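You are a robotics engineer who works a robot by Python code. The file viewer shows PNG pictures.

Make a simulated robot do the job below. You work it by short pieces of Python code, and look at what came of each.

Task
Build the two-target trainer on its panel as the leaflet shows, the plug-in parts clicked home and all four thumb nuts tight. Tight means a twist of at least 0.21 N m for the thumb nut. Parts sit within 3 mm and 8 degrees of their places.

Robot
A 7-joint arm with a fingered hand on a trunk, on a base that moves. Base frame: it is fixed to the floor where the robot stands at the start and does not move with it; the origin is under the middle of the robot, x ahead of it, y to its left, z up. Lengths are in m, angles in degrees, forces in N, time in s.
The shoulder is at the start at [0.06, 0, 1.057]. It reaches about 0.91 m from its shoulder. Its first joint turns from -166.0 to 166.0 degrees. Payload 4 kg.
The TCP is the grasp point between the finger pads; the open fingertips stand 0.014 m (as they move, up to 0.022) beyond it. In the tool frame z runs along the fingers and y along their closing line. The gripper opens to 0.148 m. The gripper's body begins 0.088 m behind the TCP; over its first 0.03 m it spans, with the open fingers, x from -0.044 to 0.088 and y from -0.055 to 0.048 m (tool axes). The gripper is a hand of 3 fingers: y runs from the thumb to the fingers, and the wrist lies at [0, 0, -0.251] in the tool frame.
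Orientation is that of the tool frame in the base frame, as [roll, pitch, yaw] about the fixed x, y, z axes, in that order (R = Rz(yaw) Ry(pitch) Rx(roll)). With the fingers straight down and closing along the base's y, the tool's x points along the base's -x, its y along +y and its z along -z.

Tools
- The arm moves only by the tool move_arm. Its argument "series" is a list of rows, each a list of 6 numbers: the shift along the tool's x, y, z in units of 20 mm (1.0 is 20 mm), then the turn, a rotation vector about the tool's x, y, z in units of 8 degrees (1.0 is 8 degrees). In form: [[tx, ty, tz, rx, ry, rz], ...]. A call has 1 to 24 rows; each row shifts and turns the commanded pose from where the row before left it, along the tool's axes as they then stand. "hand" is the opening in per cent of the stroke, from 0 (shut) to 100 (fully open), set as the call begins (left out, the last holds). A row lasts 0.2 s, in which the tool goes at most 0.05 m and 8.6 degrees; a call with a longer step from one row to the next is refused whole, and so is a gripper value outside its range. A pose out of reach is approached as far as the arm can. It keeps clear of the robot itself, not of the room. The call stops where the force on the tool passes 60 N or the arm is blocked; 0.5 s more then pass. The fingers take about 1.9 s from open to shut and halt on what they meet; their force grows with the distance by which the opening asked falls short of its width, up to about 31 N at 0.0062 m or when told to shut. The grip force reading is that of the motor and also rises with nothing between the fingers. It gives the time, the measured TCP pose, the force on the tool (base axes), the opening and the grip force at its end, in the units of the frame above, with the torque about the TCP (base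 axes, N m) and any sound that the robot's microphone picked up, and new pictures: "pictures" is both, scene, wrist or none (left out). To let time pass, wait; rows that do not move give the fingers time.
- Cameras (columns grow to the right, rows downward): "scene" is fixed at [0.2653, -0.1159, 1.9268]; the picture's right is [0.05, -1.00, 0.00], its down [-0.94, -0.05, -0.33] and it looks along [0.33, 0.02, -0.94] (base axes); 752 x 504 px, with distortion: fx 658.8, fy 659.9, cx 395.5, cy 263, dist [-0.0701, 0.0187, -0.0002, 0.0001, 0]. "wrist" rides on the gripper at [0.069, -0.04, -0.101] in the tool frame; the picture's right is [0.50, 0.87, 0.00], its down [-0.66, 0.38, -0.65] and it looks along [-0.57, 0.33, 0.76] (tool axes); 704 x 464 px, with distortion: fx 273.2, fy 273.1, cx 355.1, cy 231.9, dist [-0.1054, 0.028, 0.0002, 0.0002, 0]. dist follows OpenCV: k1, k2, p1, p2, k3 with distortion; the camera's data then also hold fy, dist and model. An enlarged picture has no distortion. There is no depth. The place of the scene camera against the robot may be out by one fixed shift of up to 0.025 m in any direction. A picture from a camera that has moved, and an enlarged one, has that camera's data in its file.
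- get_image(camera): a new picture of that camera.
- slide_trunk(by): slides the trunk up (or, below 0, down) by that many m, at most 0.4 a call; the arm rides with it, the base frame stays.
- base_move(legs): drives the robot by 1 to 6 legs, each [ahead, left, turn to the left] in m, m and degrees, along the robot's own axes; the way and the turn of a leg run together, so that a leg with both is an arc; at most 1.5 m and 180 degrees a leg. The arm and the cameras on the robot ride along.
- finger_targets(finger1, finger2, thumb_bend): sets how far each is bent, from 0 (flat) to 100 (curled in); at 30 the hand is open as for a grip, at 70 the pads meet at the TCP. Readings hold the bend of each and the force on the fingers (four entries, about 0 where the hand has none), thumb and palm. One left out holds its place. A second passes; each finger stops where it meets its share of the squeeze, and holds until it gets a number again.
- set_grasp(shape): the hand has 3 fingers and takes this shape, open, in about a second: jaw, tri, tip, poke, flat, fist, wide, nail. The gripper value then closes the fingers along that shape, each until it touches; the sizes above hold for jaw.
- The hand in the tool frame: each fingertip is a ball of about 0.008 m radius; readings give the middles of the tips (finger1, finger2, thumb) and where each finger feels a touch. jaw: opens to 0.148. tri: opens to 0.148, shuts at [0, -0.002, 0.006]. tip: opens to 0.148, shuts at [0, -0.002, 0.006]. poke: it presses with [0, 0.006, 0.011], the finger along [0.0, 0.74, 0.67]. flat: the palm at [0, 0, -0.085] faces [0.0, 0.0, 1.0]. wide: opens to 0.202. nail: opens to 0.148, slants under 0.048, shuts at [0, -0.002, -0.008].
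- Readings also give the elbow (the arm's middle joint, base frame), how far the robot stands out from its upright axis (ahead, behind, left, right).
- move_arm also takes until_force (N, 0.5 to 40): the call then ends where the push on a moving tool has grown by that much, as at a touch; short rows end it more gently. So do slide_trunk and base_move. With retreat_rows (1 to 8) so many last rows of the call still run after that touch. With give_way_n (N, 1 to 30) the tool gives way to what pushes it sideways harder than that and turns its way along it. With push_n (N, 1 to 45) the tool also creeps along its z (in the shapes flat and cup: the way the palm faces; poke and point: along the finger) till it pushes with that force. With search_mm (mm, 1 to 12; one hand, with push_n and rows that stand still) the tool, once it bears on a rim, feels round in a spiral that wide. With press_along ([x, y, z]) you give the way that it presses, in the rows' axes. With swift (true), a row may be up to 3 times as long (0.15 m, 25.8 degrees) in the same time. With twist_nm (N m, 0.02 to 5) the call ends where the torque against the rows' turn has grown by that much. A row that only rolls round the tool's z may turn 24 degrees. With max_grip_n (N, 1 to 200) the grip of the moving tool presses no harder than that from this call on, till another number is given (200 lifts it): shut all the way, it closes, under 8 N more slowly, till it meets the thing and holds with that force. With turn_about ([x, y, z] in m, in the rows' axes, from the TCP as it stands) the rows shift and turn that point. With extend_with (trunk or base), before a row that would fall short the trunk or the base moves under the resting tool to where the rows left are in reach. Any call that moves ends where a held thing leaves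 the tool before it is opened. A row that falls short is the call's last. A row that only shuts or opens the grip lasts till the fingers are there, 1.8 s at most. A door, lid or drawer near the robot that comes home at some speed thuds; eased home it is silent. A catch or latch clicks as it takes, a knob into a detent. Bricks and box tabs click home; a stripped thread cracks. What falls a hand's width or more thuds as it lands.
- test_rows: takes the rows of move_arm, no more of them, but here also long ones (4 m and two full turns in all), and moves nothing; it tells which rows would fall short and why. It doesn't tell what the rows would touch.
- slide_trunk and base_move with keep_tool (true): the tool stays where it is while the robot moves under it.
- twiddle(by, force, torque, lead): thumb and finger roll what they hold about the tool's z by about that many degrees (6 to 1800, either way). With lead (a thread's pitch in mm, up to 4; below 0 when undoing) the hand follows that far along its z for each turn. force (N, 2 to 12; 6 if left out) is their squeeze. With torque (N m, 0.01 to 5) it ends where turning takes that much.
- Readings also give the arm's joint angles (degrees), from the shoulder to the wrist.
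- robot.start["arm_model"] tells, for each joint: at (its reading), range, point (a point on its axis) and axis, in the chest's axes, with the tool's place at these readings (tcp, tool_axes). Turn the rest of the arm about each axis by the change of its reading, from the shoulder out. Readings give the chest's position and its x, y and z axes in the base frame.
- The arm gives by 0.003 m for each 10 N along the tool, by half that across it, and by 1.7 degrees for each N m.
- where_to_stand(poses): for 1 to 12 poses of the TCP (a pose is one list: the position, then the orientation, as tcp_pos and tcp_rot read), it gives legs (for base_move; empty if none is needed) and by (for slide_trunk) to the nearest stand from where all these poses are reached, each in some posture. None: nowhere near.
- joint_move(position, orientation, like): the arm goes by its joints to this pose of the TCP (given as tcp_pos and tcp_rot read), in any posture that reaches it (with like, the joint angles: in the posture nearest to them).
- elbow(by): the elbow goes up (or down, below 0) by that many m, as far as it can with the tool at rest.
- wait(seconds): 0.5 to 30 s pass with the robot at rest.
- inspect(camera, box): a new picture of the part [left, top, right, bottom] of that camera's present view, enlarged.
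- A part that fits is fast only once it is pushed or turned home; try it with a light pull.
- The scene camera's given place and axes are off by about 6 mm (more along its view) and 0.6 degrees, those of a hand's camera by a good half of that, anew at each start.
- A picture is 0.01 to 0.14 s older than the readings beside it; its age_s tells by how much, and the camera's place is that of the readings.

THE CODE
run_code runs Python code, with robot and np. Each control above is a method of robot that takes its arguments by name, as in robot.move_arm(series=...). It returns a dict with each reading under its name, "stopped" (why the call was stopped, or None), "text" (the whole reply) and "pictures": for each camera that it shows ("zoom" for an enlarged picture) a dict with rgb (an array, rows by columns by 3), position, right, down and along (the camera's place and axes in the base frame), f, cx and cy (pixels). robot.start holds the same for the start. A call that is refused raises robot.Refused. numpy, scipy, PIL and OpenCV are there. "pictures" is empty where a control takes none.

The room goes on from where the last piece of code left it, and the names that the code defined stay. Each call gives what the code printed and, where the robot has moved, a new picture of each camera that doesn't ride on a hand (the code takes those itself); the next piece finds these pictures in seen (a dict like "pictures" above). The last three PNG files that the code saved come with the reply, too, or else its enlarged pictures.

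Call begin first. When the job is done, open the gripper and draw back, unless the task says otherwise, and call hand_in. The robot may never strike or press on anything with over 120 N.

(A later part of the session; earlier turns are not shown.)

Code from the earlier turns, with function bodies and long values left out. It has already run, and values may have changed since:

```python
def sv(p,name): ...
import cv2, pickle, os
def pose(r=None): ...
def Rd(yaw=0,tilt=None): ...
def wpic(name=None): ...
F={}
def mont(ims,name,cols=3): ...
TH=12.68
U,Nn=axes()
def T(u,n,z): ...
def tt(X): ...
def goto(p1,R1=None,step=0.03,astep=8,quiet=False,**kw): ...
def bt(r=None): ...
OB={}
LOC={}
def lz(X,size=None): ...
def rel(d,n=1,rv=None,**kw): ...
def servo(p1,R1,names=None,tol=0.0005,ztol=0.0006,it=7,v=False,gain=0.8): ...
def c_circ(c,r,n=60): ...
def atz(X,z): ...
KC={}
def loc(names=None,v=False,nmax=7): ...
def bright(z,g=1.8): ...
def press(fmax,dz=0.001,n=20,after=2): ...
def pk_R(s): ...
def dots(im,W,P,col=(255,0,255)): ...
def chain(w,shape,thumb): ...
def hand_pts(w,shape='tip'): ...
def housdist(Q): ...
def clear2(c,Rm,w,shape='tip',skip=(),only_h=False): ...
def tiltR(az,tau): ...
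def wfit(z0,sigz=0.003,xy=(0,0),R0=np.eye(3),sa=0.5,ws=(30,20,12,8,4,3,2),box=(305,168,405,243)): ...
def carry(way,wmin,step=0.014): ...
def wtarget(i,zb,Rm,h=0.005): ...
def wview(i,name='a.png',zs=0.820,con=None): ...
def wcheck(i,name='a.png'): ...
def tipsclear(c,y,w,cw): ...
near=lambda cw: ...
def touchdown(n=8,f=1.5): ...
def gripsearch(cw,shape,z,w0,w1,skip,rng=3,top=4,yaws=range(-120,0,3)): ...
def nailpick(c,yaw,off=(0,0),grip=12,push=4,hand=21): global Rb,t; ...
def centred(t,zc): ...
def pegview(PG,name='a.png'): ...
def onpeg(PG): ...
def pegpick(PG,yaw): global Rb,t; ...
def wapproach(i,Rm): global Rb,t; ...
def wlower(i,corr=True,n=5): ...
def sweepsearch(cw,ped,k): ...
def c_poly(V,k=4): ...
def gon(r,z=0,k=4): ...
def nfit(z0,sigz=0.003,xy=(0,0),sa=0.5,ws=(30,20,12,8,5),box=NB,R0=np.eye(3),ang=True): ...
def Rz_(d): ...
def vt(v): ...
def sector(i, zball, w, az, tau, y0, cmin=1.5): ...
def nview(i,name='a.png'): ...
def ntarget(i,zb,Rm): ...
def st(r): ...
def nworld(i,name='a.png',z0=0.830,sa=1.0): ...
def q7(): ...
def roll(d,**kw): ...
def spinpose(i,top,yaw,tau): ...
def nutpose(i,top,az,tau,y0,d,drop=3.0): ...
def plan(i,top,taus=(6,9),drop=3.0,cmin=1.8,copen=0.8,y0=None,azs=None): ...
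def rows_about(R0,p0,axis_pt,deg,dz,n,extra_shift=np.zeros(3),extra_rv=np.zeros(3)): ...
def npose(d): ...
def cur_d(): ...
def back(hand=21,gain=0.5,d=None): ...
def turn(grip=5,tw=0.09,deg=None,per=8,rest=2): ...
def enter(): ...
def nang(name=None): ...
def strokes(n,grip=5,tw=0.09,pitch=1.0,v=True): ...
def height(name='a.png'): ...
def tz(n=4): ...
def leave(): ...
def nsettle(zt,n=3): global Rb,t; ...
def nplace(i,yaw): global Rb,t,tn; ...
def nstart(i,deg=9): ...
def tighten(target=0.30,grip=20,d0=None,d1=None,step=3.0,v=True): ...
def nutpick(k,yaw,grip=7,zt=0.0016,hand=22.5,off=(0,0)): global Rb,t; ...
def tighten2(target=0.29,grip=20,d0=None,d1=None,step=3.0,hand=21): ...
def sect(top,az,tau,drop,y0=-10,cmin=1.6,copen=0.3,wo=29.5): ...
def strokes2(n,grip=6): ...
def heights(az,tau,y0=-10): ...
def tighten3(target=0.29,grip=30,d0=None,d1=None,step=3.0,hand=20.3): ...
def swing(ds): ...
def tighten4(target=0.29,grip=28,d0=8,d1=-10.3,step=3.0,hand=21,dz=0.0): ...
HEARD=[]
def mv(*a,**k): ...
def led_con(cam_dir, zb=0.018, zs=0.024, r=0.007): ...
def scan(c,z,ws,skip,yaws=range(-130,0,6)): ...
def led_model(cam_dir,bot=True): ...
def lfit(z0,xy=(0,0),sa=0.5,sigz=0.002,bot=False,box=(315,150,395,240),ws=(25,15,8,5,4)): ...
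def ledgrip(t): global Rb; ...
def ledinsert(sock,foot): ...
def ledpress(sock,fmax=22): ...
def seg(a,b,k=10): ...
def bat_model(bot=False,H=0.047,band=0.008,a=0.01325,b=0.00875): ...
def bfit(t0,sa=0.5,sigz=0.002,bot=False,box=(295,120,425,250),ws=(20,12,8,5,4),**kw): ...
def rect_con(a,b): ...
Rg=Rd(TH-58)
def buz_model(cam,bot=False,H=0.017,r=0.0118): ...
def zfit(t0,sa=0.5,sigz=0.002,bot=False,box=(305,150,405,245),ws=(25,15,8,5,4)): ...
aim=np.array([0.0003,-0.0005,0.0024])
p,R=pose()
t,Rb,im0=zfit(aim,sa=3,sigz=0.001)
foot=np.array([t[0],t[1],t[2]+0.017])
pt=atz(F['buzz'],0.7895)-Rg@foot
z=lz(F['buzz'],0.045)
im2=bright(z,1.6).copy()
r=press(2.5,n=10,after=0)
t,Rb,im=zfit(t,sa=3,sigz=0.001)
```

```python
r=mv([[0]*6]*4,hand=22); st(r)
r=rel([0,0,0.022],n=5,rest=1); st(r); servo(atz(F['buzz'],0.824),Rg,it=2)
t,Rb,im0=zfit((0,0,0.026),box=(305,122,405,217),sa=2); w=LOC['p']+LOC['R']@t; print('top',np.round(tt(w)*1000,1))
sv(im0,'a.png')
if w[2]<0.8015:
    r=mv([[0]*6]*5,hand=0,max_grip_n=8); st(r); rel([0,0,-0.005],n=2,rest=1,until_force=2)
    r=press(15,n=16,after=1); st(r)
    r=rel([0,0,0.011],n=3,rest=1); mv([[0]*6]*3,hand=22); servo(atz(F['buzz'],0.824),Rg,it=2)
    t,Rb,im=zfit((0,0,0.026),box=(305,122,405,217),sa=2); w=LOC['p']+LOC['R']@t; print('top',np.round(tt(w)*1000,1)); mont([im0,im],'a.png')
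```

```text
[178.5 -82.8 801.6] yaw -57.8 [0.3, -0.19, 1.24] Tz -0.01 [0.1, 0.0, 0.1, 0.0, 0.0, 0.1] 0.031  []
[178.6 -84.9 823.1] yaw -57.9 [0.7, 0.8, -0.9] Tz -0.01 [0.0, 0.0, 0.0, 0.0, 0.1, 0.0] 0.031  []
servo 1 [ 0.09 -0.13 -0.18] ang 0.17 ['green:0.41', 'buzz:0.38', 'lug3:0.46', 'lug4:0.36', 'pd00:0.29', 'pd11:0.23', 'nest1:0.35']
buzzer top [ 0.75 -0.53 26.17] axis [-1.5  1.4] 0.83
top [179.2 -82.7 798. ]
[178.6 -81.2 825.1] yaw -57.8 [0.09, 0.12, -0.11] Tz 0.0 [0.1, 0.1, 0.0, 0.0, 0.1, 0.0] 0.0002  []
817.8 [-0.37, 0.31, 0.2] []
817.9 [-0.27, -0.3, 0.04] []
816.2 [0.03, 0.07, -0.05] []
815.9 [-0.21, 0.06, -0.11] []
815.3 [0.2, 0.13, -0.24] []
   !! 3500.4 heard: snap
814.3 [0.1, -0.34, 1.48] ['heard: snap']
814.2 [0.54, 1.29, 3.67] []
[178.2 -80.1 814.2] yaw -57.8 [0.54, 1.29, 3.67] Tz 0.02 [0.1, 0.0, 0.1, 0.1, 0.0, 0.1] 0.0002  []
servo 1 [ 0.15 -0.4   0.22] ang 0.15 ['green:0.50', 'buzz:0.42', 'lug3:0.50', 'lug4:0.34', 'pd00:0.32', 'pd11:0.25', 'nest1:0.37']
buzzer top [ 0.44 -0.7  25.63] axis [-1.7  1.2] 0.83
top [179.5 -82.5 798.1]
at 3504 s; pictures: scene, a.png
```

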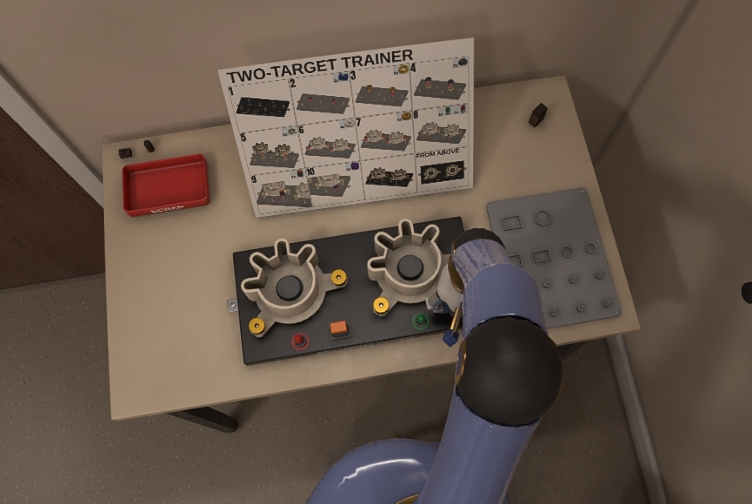

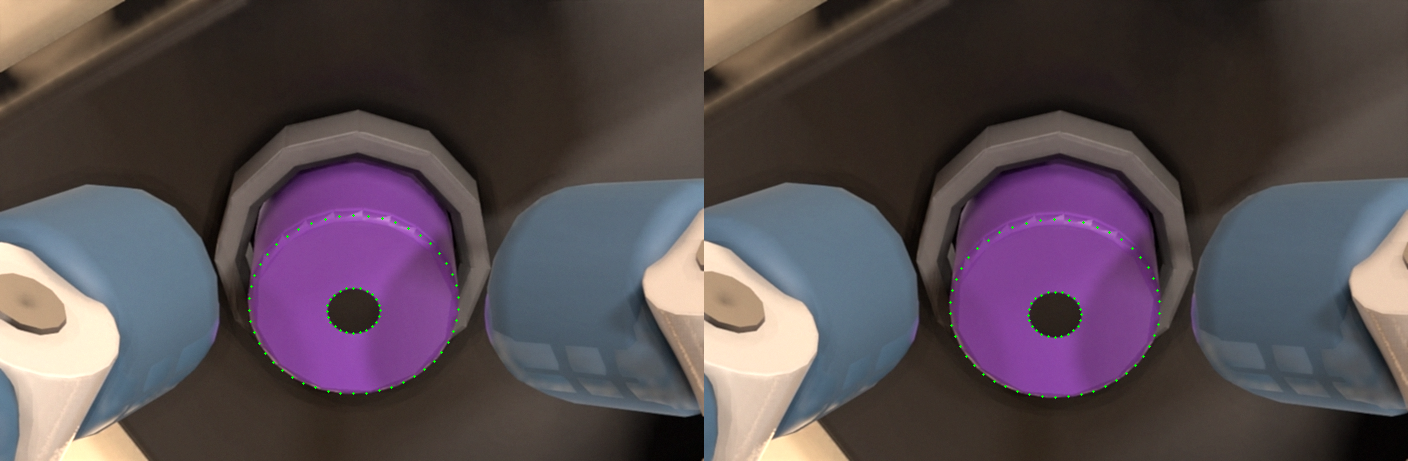

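```python
p,R=pose(); goto(atz(p,0.90),R,quiet=True); goto(T(0.15,-0.08,0.96),Rd(TH-40),quiet=True); mv([[0]*6]*8,hand=100)
goto(T(0.0,0.02,0.99),Rd(TH-30),quiet=True); W=wpic('w.png')
z=robot.inspect(camera='wrist',box=[170,10,540,254])['pictures']['zoom']; sv(cv2.resize(bright(z,1.2),None,fx=1.8,fy=1.8,interpolation=cv2.INTER_CUBIC),'a.png')
r=goto(T(0.25,-0.12,1.02),Rd(TH-50),quiet=True); r=goto(T(0.45,-0.22,1.04),Rd(TH-70),quiet=True); bt(r)
z=robot.inspect(camera='scene',box=[215,190,500,381])['pictures']['zoom']; sv(cv2.resize(bright(z,1.3),None,fx=1.7,fy=1.7,interpolation=cv2.INTER_CUBIC),'b.png')
print(HEARD)
```

```text
t=3515.7 T=[ 450.5 -219.5 1039.8] yaw-TH=-69.8 tilt=(0.3,-0.2) F=(-0.2,-0.3,0.4) Tq=[-0.01, -0.02, -0.02] w=0.1476 g=0.1 q7=-80.0 stop=None
[(3339.0, 'heard: snap'), (3395.8, 'heard: snap'), (3448.4, 'heard: snap'), (3500.4, 'heard: snap')]
at 3516 s; pictures: scene, w.png, a.png, b.png
```

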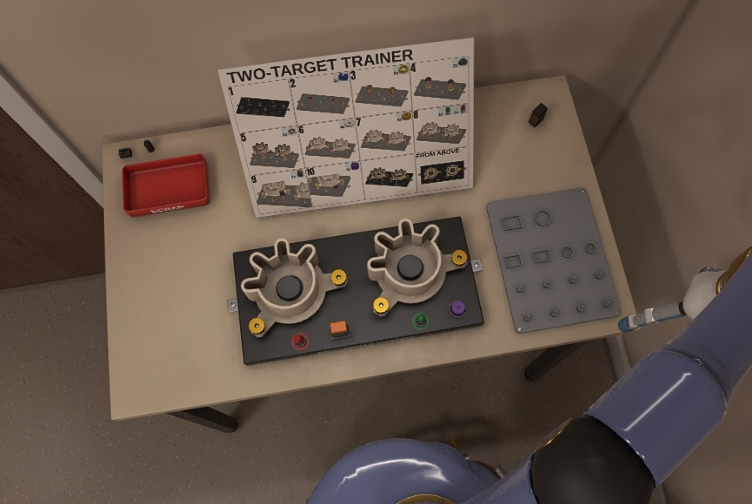

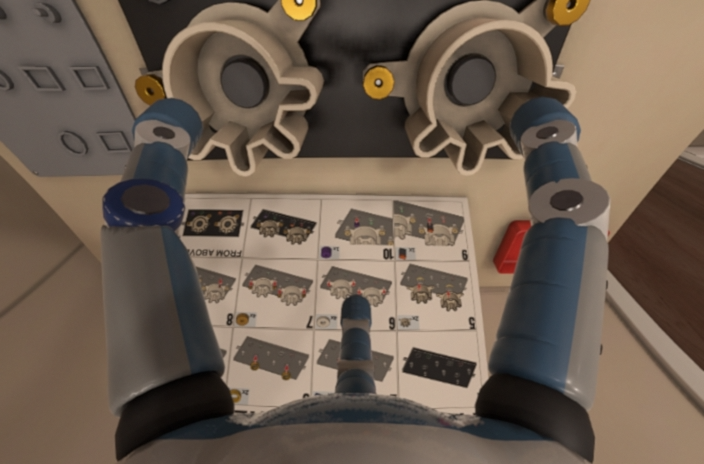

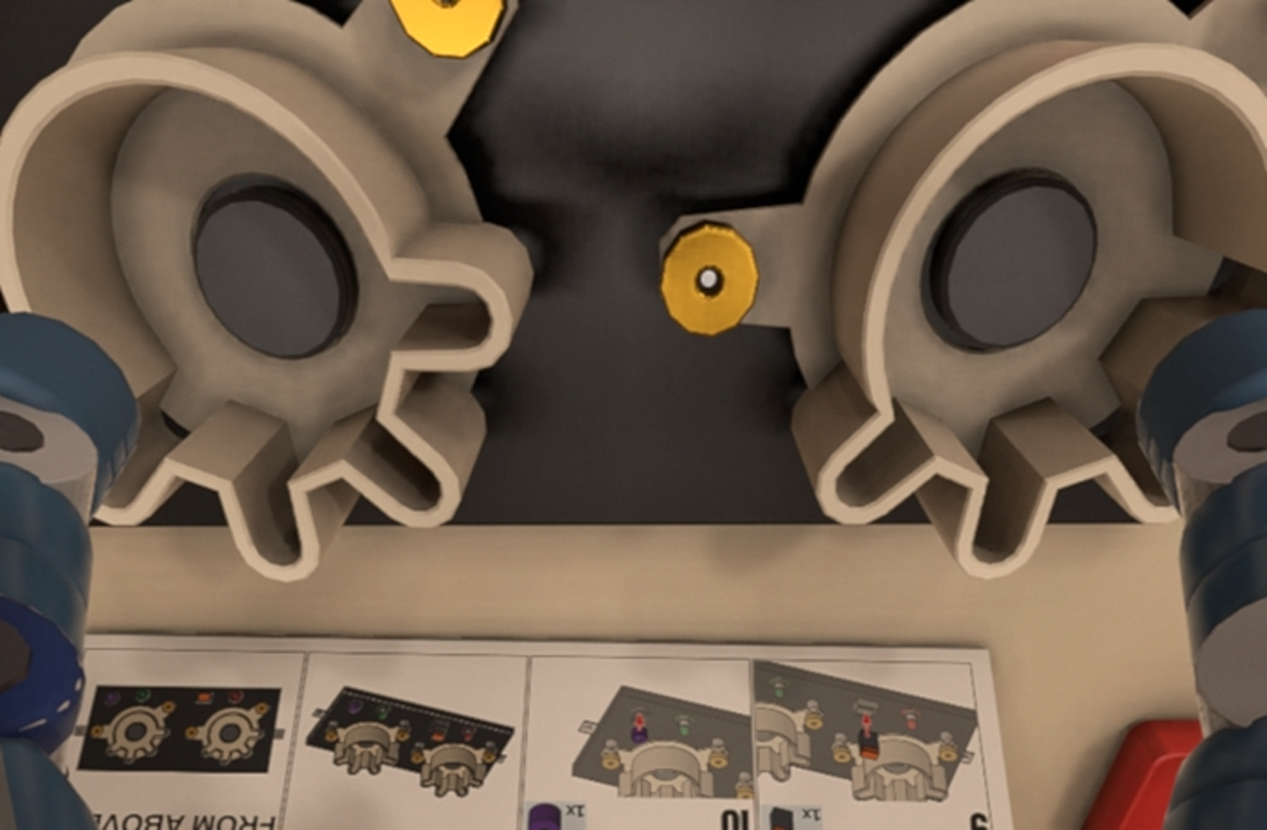

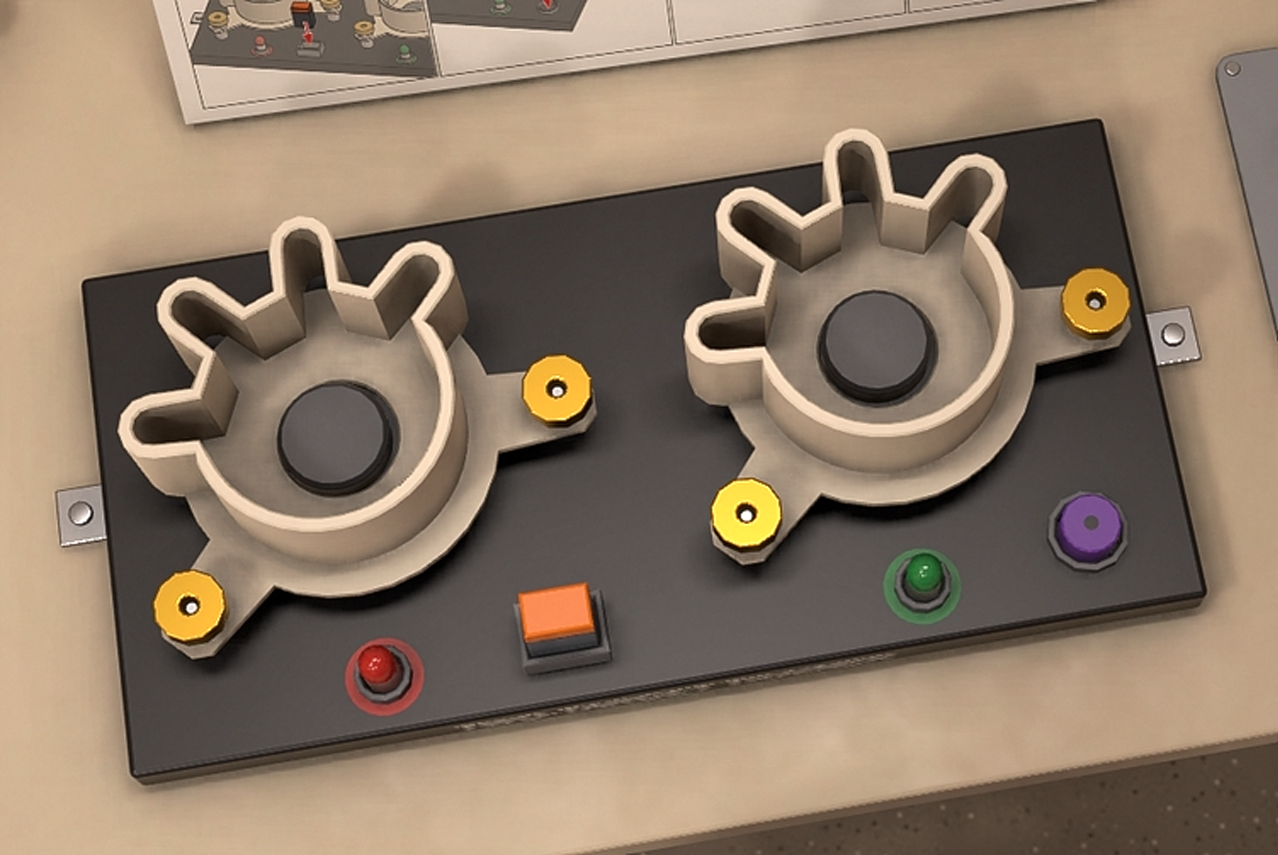

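Request:
hand_in()

```text
Handed in.
```

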